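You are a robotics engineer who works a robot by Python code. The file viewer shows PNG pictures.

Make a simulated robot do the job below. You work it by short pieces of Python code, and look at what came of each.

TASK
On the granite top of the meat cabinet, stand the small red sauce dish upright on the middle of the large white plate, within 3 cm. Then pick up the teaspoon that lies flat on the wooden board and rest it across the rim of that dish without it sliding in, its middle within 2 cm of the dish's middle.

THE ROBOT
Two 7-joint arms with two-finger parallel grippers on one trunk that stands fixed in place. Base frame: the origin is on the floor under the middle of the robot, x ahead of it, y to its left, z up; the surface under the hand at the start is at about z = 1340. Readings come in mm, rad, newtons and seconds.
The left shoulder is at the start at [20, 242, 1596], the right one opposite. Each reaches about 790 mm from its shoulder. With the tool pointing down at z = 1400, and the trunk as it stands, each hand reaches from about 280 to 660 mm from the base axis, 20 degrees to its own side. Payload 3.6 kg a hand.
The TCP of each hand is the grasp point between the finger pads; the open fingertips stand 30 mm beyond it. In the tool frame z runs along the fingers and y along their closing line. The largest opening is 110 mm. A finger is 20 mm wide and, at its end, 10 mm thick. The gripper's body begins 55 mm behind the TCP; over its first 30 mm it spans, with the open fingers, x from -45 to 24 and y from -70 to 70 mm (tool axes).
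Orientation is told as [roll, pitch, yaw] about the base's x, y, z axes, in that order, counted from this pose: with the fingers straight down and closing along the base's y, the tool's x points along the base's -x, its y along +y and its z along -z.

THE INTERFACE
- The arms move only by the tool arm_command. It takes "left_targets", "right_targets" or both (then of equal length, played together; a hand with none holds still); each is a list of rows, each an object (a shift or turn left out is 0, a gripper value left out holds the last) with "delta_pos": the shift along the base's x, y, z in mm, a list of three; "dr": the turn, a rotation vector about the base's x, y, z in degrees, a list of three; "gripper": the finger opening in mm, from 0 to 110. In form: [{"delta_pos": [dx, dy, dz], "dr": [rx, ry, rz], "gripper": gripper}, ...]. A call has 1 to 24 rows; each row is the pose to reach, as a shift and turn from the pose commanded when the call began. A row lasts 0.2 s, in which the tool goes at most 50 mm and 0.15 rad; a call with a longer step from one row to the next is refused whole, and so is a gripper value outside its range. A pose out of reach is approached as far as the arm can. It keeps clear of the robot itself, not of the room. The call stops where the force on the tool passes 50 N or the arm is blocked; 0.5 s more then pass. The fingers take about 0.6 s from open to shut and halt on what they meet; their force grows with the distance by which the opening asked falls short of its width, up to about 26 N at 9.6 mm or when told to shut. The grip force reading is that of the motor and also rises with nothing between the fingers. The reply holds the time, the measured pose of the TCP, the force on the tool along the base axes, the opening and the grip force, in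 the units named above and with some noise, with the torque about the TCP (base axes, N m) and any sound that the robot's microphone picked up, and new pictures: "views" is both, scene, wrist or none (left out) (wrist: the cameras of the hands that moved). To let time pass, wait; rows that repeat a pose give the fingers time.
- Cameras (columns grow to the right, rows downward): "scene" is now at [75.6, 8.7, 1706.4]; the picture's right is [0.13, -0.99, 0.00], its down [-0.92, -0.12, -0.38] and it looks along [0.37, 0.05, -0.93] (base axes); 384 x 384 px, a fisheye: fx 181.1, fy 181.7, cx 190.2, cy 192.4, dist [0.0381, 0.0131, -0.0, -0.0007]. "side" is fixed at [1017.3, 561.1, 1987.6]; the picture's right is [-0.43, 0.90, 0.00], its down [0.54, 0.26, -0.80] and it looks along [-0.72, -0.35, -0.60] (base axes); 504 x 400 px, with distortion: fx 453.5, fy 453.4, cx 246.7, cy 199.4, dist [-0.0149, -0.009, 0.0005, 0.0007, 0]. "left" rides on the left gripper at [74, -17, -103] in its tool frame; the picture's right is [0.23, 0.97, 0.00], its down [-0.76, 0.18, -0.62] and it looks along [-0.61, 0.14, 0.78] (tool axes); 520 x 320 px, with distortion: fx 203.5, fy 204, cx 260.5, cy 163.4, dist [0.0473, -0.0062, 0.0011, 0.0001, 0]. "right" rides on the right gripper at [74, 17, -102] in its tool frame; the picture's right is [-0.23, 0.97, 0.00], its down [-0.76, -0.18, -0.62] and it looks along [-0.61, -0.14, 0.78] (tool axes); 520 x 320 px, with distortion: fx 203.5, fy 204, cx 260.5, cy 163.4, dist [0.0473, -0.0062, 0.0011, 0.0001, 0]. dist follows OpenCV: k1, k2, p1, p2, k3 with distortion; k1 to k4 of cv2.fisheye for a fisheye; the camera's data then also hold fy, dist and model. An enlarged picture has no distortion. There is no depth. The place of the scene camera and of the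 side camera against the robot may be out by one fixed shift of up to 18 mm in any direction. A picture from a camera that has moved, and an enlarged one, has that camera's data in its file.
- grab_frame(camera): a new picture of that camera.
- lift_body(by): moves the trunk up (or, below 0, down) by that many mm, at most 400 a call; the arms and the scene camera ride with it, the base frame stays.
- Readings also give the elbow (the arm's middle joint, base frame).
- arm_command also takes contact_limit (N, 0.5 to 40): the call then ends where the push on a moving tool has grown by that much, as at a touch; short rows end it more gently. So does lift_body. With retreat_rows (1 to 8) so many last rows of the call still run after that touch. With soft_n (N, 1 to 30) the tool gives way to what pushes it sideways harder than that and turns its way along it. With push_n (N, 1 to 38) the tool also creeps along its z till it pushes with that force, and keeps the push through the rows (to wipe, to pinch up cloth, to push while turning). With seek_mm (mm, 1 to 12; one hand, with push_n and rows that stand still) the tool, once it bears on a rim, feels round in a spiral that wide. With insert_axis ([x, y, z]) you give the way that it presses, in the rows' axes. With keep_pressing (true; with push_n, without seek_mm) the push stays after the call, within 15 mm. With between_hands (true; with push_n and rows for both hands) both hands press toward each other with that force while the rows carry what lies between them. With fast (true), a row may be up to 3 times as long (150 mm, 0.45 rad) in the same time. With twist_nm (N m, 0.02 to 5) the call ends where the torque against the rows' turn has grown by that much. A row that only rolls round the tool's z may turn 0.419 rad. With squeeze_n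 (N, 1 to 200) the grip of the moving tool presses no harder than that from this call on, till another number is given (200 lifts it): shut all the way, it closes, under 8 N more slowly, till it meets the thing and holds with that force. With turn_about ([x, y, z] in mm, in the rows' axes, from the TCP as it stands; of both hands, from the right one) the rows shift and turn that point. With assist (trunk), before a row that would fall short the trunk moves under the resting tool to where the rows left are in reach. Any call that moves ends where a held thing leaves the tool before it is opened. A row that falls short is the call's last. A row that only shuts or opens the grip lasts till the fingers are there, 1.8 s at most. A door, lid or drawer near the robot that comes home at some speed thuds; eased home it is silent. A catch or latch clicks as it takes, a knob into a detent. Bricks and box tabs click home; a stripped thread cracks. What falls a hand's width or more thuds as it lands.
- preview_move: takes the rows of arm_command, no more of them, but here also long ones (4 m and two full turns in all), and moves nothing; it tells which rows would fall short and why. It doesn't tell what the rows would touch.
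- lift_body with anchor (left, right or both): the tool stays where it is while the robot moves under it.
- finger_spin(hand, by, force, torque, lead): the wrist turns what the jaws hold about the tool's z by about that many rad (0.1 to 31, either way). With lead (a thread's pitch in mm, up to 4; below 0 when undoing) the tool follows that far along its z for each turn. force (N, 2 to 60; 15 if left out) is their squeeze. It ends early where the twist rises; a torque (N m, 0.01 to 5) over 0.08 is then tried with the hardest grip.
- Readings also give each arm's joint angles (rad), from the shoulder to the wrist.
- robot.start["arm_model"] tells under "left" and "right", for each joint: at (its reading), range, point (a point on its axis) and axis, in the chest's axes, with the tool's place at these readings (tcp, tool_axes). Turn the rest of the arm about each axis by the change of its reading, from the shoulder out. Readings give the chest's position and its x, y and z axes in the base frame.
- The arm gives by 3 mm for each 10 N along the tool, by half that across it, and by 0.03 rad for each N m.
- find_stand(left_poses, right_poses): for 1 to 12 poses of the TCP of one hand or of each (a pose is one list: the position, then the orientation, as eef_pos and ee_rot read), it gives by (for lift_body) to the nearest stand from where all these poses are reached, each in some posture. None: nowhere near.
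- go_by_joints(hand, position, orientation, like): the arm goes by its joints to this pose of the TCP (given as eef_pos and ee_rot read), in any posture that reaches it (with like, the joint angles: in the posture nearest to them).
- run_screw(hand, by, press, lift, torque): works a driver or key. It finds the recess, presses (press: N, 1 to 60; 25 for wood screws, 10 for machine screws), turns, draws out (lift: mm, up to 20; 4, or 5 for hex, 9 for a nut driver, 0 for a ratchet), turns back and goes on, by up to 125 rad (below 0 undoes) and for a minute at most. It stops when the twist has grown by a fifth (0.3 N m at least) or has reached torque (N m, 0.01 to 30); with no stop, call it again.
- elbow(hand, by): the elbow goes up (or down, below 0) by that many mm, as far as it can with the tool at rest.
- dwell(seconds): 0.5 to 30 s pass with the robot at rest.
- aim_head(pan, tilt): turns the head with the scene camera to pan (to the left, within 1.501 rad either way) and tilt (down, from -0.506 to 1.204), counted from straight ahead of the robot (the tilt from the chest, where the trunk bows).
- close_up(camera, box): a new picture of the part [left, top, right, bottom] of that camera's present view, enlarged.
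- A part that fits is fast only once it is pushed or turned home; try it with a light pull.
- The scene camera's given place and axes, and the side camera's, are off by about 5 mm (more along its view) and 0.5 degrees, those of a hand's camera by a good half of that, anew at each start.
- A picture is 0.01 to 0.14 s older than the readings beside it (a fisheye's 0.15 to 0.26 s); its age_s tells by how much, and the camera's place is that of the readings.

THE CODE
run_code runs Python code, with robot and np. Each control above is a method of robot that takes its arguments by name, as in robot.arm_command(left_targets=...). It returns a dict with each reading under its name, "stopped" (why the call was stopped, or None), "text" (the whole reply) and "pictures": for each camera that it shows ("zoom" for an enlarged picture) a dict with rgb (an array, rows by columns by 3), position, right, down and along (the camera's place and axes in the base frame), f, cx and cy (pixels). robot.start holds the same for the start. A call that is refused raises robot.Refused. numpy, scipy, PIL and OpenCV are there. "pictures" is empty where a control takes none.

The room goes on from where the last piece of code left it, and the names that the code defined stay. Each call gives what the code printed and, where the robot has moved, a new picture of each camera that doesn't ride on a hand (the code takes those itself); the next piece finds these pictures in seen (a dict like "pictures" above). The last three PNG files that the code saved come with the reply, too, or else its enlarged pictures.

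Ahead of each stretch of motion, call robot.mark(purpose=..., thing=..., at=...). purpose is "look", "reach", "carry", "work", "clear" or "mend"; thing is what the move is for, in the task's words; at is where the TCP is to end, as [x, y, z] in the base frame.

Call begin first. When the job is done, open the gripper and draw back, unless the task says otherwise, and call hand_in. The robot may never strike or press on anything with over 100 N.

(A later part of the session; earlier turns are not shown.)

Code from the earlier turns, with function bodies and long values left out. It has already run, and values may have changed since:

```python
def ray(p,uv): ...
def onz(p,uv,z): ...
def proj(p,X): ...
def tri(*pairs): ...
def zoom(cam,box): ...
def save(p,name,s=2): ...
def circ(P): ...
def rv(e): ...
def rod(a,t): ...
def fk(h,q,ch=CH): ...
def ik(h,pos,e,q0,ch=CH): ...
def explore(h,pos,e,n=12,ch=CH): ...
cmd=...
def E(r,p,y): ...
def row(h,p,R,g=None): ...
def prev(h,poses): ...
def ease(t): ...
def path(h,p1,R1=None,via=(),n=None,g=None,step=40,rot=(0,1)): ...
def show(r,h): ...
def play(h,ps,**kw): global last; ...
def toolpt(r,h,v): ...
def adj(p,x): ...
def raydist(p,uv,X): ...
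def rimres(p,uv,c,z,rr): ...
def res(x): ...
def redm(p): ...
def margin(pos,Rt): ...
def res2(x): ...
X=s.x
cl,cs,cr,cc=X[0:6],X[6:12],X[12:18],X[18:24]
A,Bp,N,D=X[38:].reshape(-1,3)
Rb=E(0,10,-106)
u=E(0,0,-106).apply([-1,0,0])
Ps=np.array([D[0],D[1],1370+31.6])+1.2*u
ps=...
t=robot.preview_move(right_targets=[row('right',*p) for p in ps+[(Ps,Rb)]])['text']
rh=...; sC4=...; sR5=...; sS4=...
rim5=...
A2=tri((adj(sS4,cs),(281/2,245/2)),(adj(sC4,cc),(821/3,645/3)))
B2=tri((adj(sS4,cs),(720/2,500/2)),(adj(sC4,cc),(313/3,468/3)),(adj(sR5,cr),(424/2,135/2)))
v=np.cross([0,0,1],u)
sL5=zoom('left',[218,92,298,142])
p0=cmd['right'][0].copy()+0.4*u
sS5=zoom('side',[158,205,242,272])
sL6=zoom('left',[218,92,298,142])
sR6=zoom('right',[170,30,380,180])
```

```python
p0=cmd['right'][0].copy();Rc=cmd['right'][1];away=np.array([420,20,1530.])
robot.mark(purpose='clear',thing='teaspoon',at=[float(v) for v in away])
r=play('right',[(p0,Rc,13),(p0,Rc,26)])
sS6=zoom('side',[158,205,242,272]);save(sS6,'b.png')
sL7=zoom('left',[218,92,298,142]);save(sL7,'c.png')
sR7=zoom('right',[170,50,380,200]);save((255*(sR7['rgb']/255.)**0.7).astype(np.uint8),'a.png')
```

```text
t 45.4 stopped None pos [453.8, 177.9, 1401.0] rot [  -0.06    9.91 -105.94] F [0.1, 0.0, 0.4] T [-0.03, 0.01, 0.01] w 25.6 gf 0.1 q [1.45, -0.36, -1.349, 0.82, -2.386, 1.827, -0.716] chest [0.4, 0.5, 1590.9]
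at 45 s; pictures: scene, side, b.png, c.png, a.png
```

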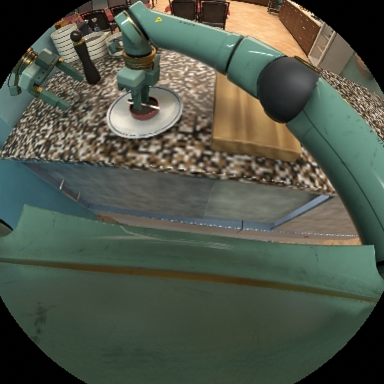

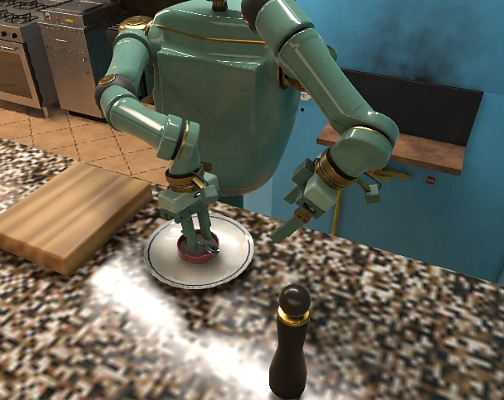

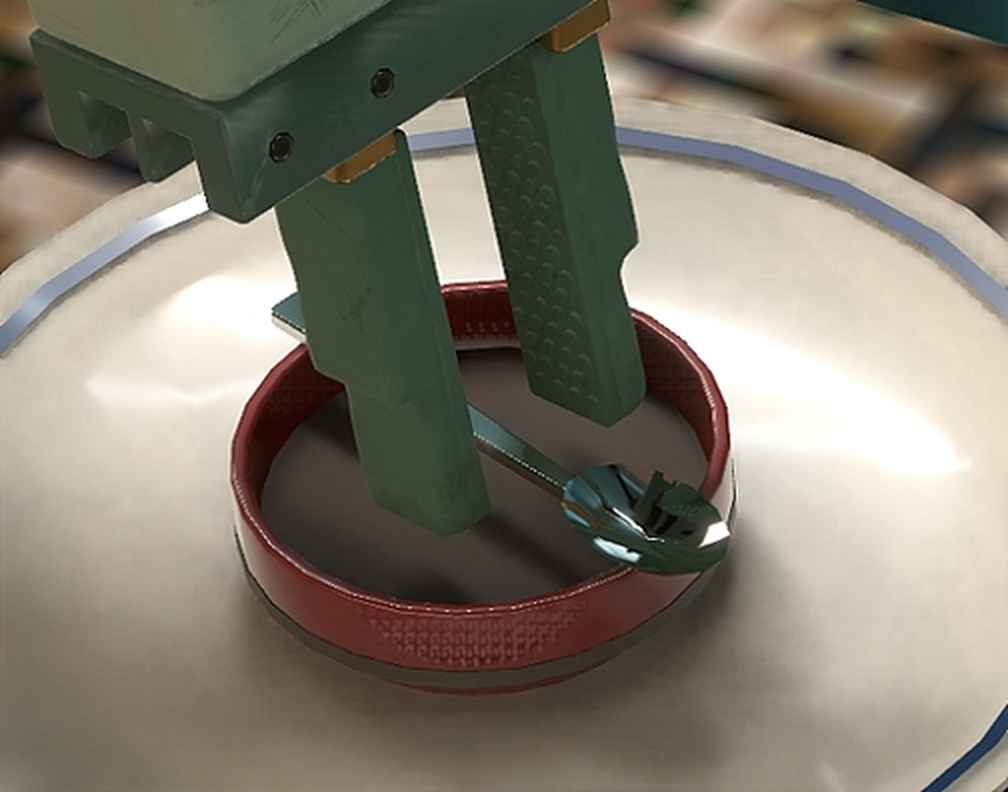

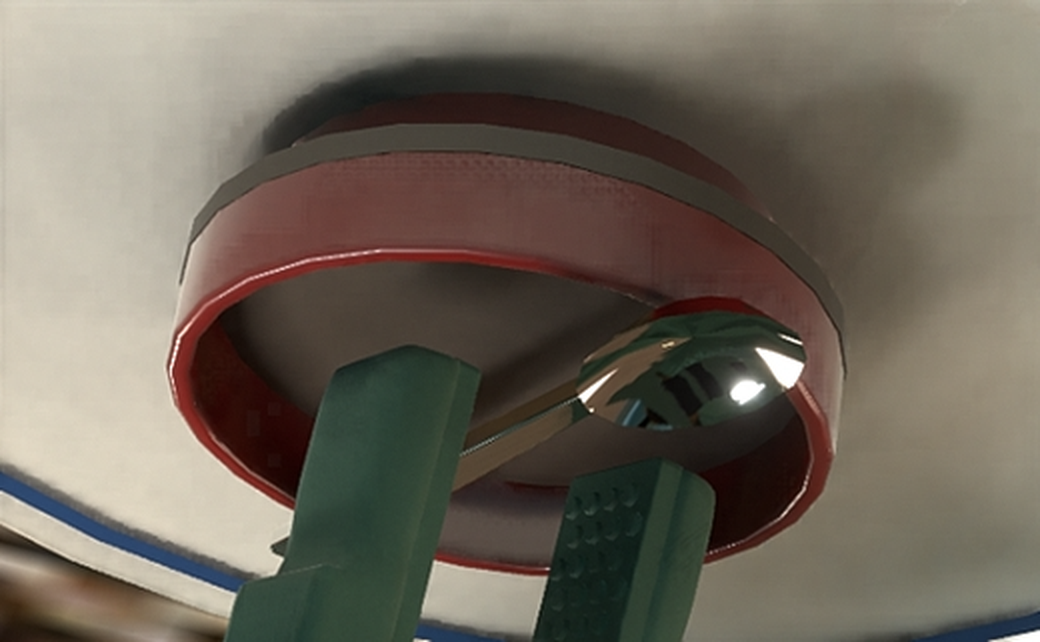

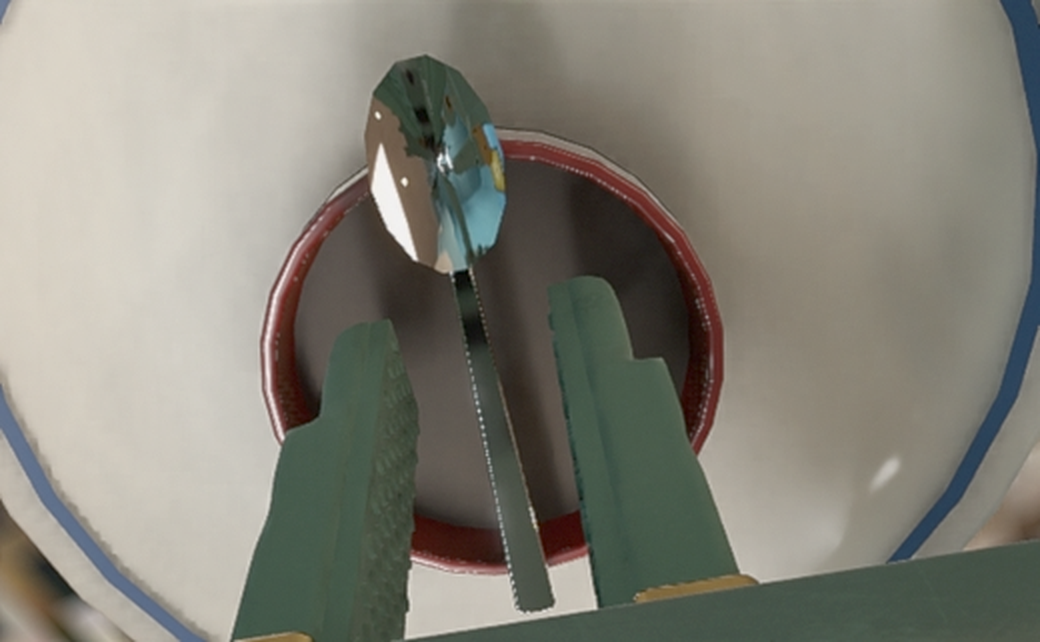

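```python
ps=path('right',away,E(0,10,-100),via=[p0+[0,0,50],p0+[-3,-10,100]],n=13,rot=(0.4,1))
ps=[(p,R,26 if p[2]<p0[2]+30 else 70) for p,R,_ in ps]
t=robot.preview_move(right_targets=[row('right',*p) for p in ps])['text'];print(t)
if 'every row' in t:
    r=play('right',ps)
    sS7=zoom('side',[158,205,242,272]);save(sS7,'a.png')
    sC7=zoom('scene',[114,74,178,138]);save(sC7,'b.png',3)
    sL8=zoom('left',[218,92,298,142]);save(sL8,'c.png')
```

```text
every row is in reach
t 48.5 stopped None pos [420.1, 20.0, 1530.1] rot [ -0.17  10.26 -99.98] F [0.7, 0.1, 0.8] T [0.0, 0.01, 0.04] w 69.4 gf 0.0 q [1.653, 0.194, -1.264, 1.536, -2.224, 2.129, -0.763] chest [1.3, -0.9, 1588.9]
at 48 s; pictures: scene, side, a.png, b.png, c.png
```

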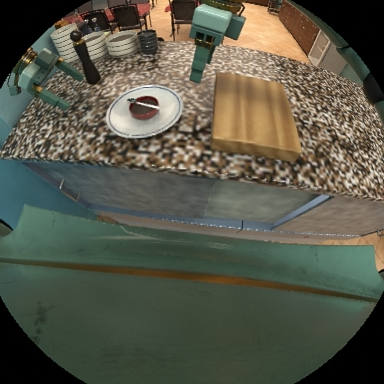

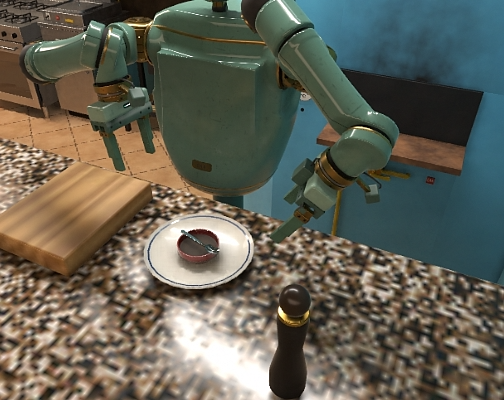

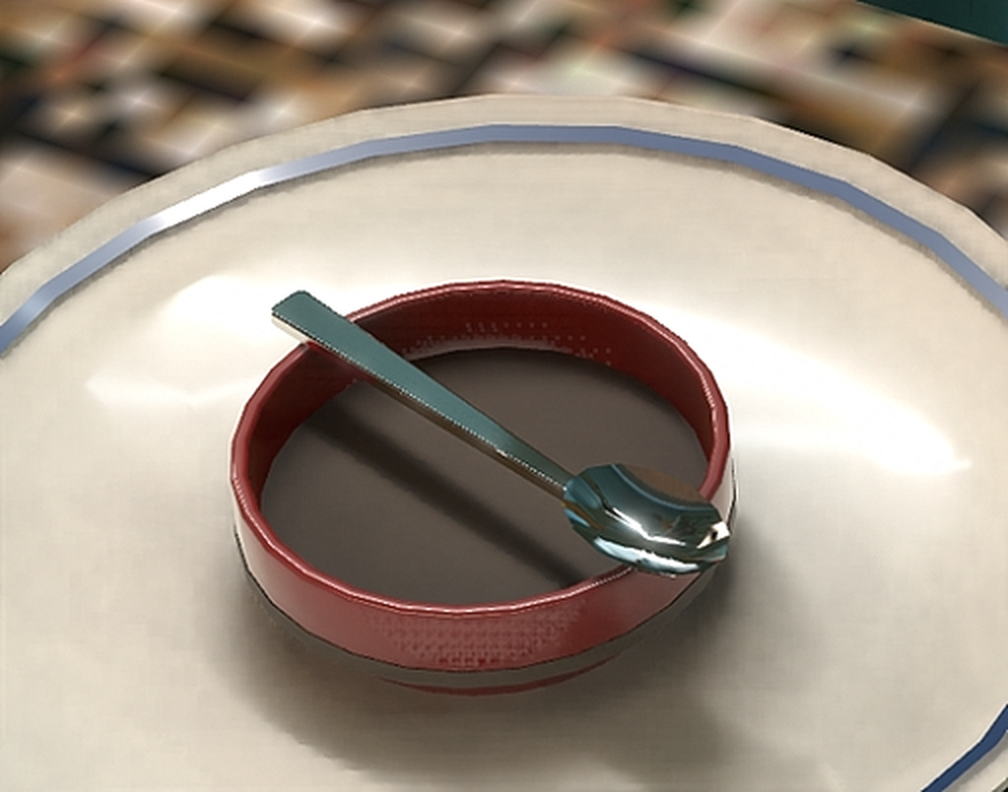

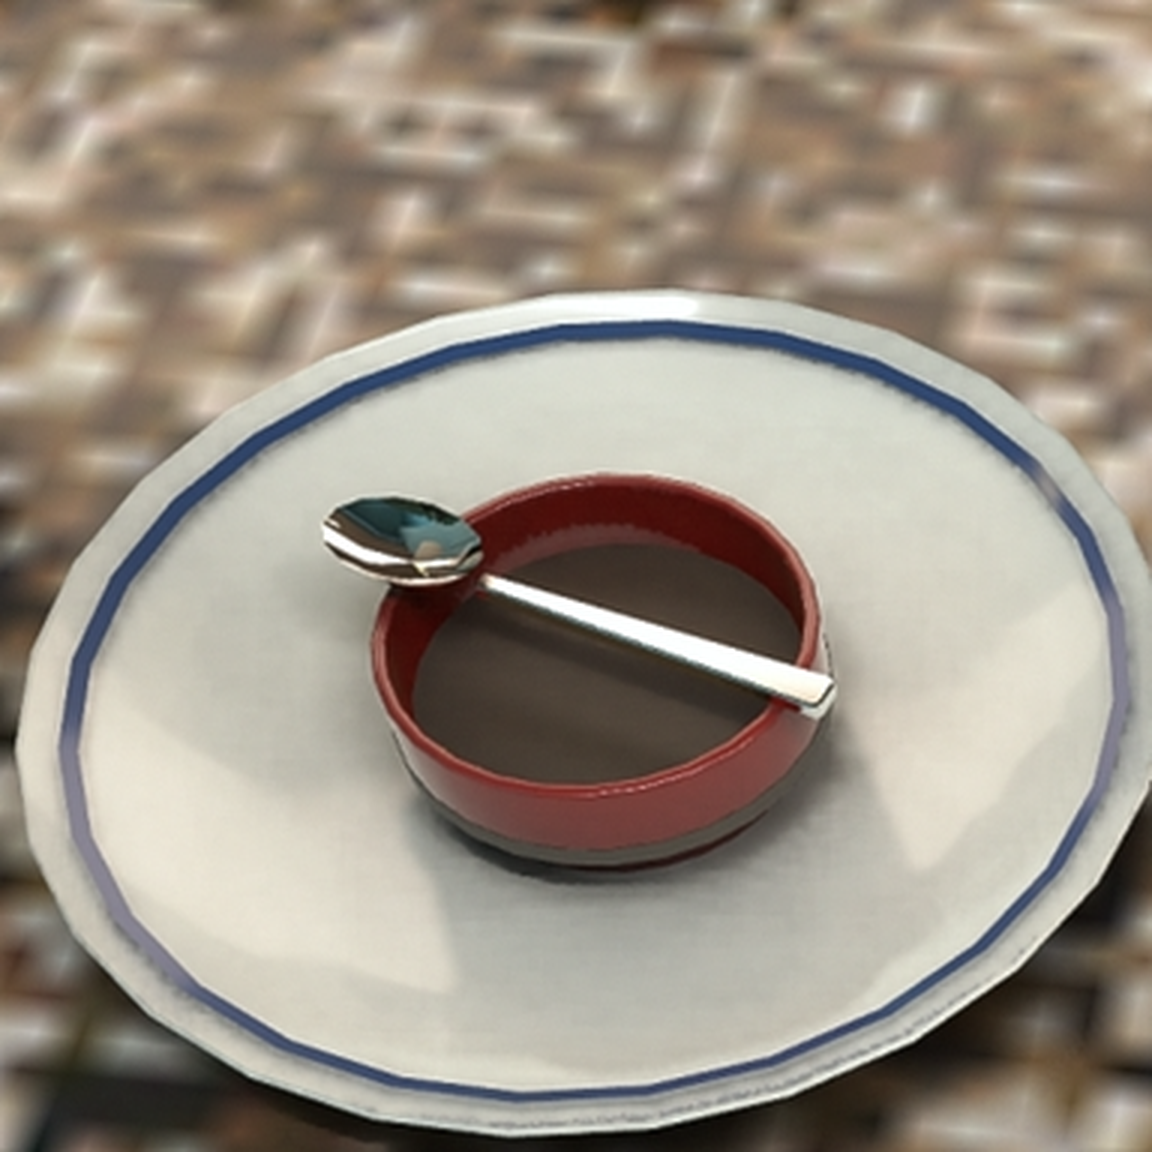

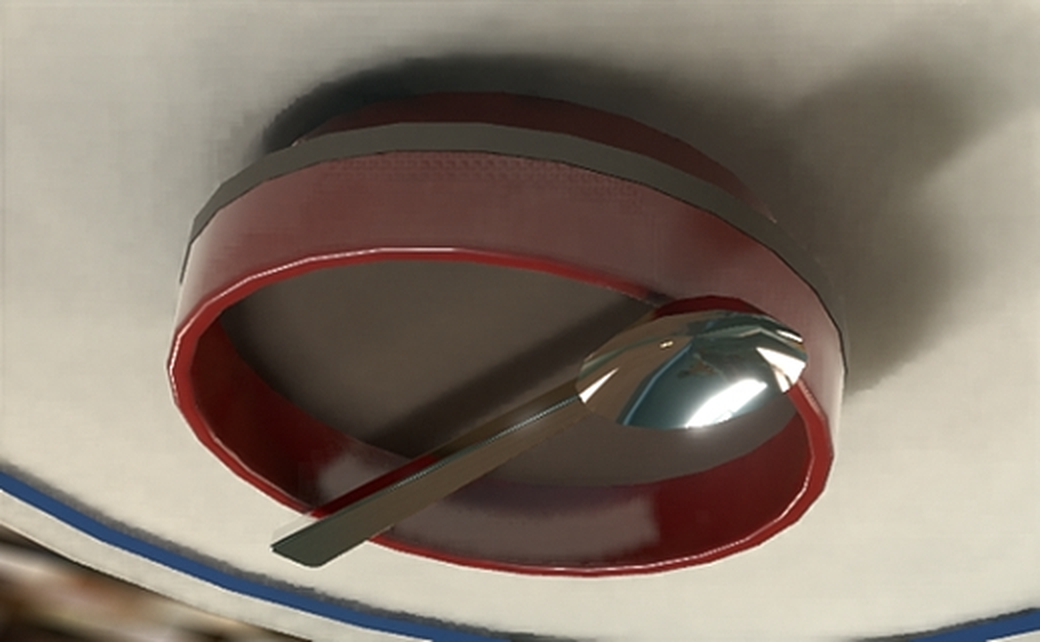

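```python
A3=tri((adj(sS7,cs),(288/2,299/2)),(adj(sC7,cc),(826/3,693/3)))[0]
B3=tri((adj(sS7,cs),(724/2,554/2)),(adj(sC7,cc),(324/3,518/3)))[0]
print(A3,B3,'spoon-dish',np.linalg.norm(((A3+B3)/2-D)[:2]),'dish-plate',np.linalg.norm(D[:2]-X[32:34]))
```

```text
[ 438.84  128.84 1373.6 ] [ 465.77  229.03 1377.37] spoon-dish 3.4334852682698345 dish-plate 2.590565719085479
at 48 s; pictures: none, as the robot has not moved
```

Request:
hand_in()

```text
Handed in.
```

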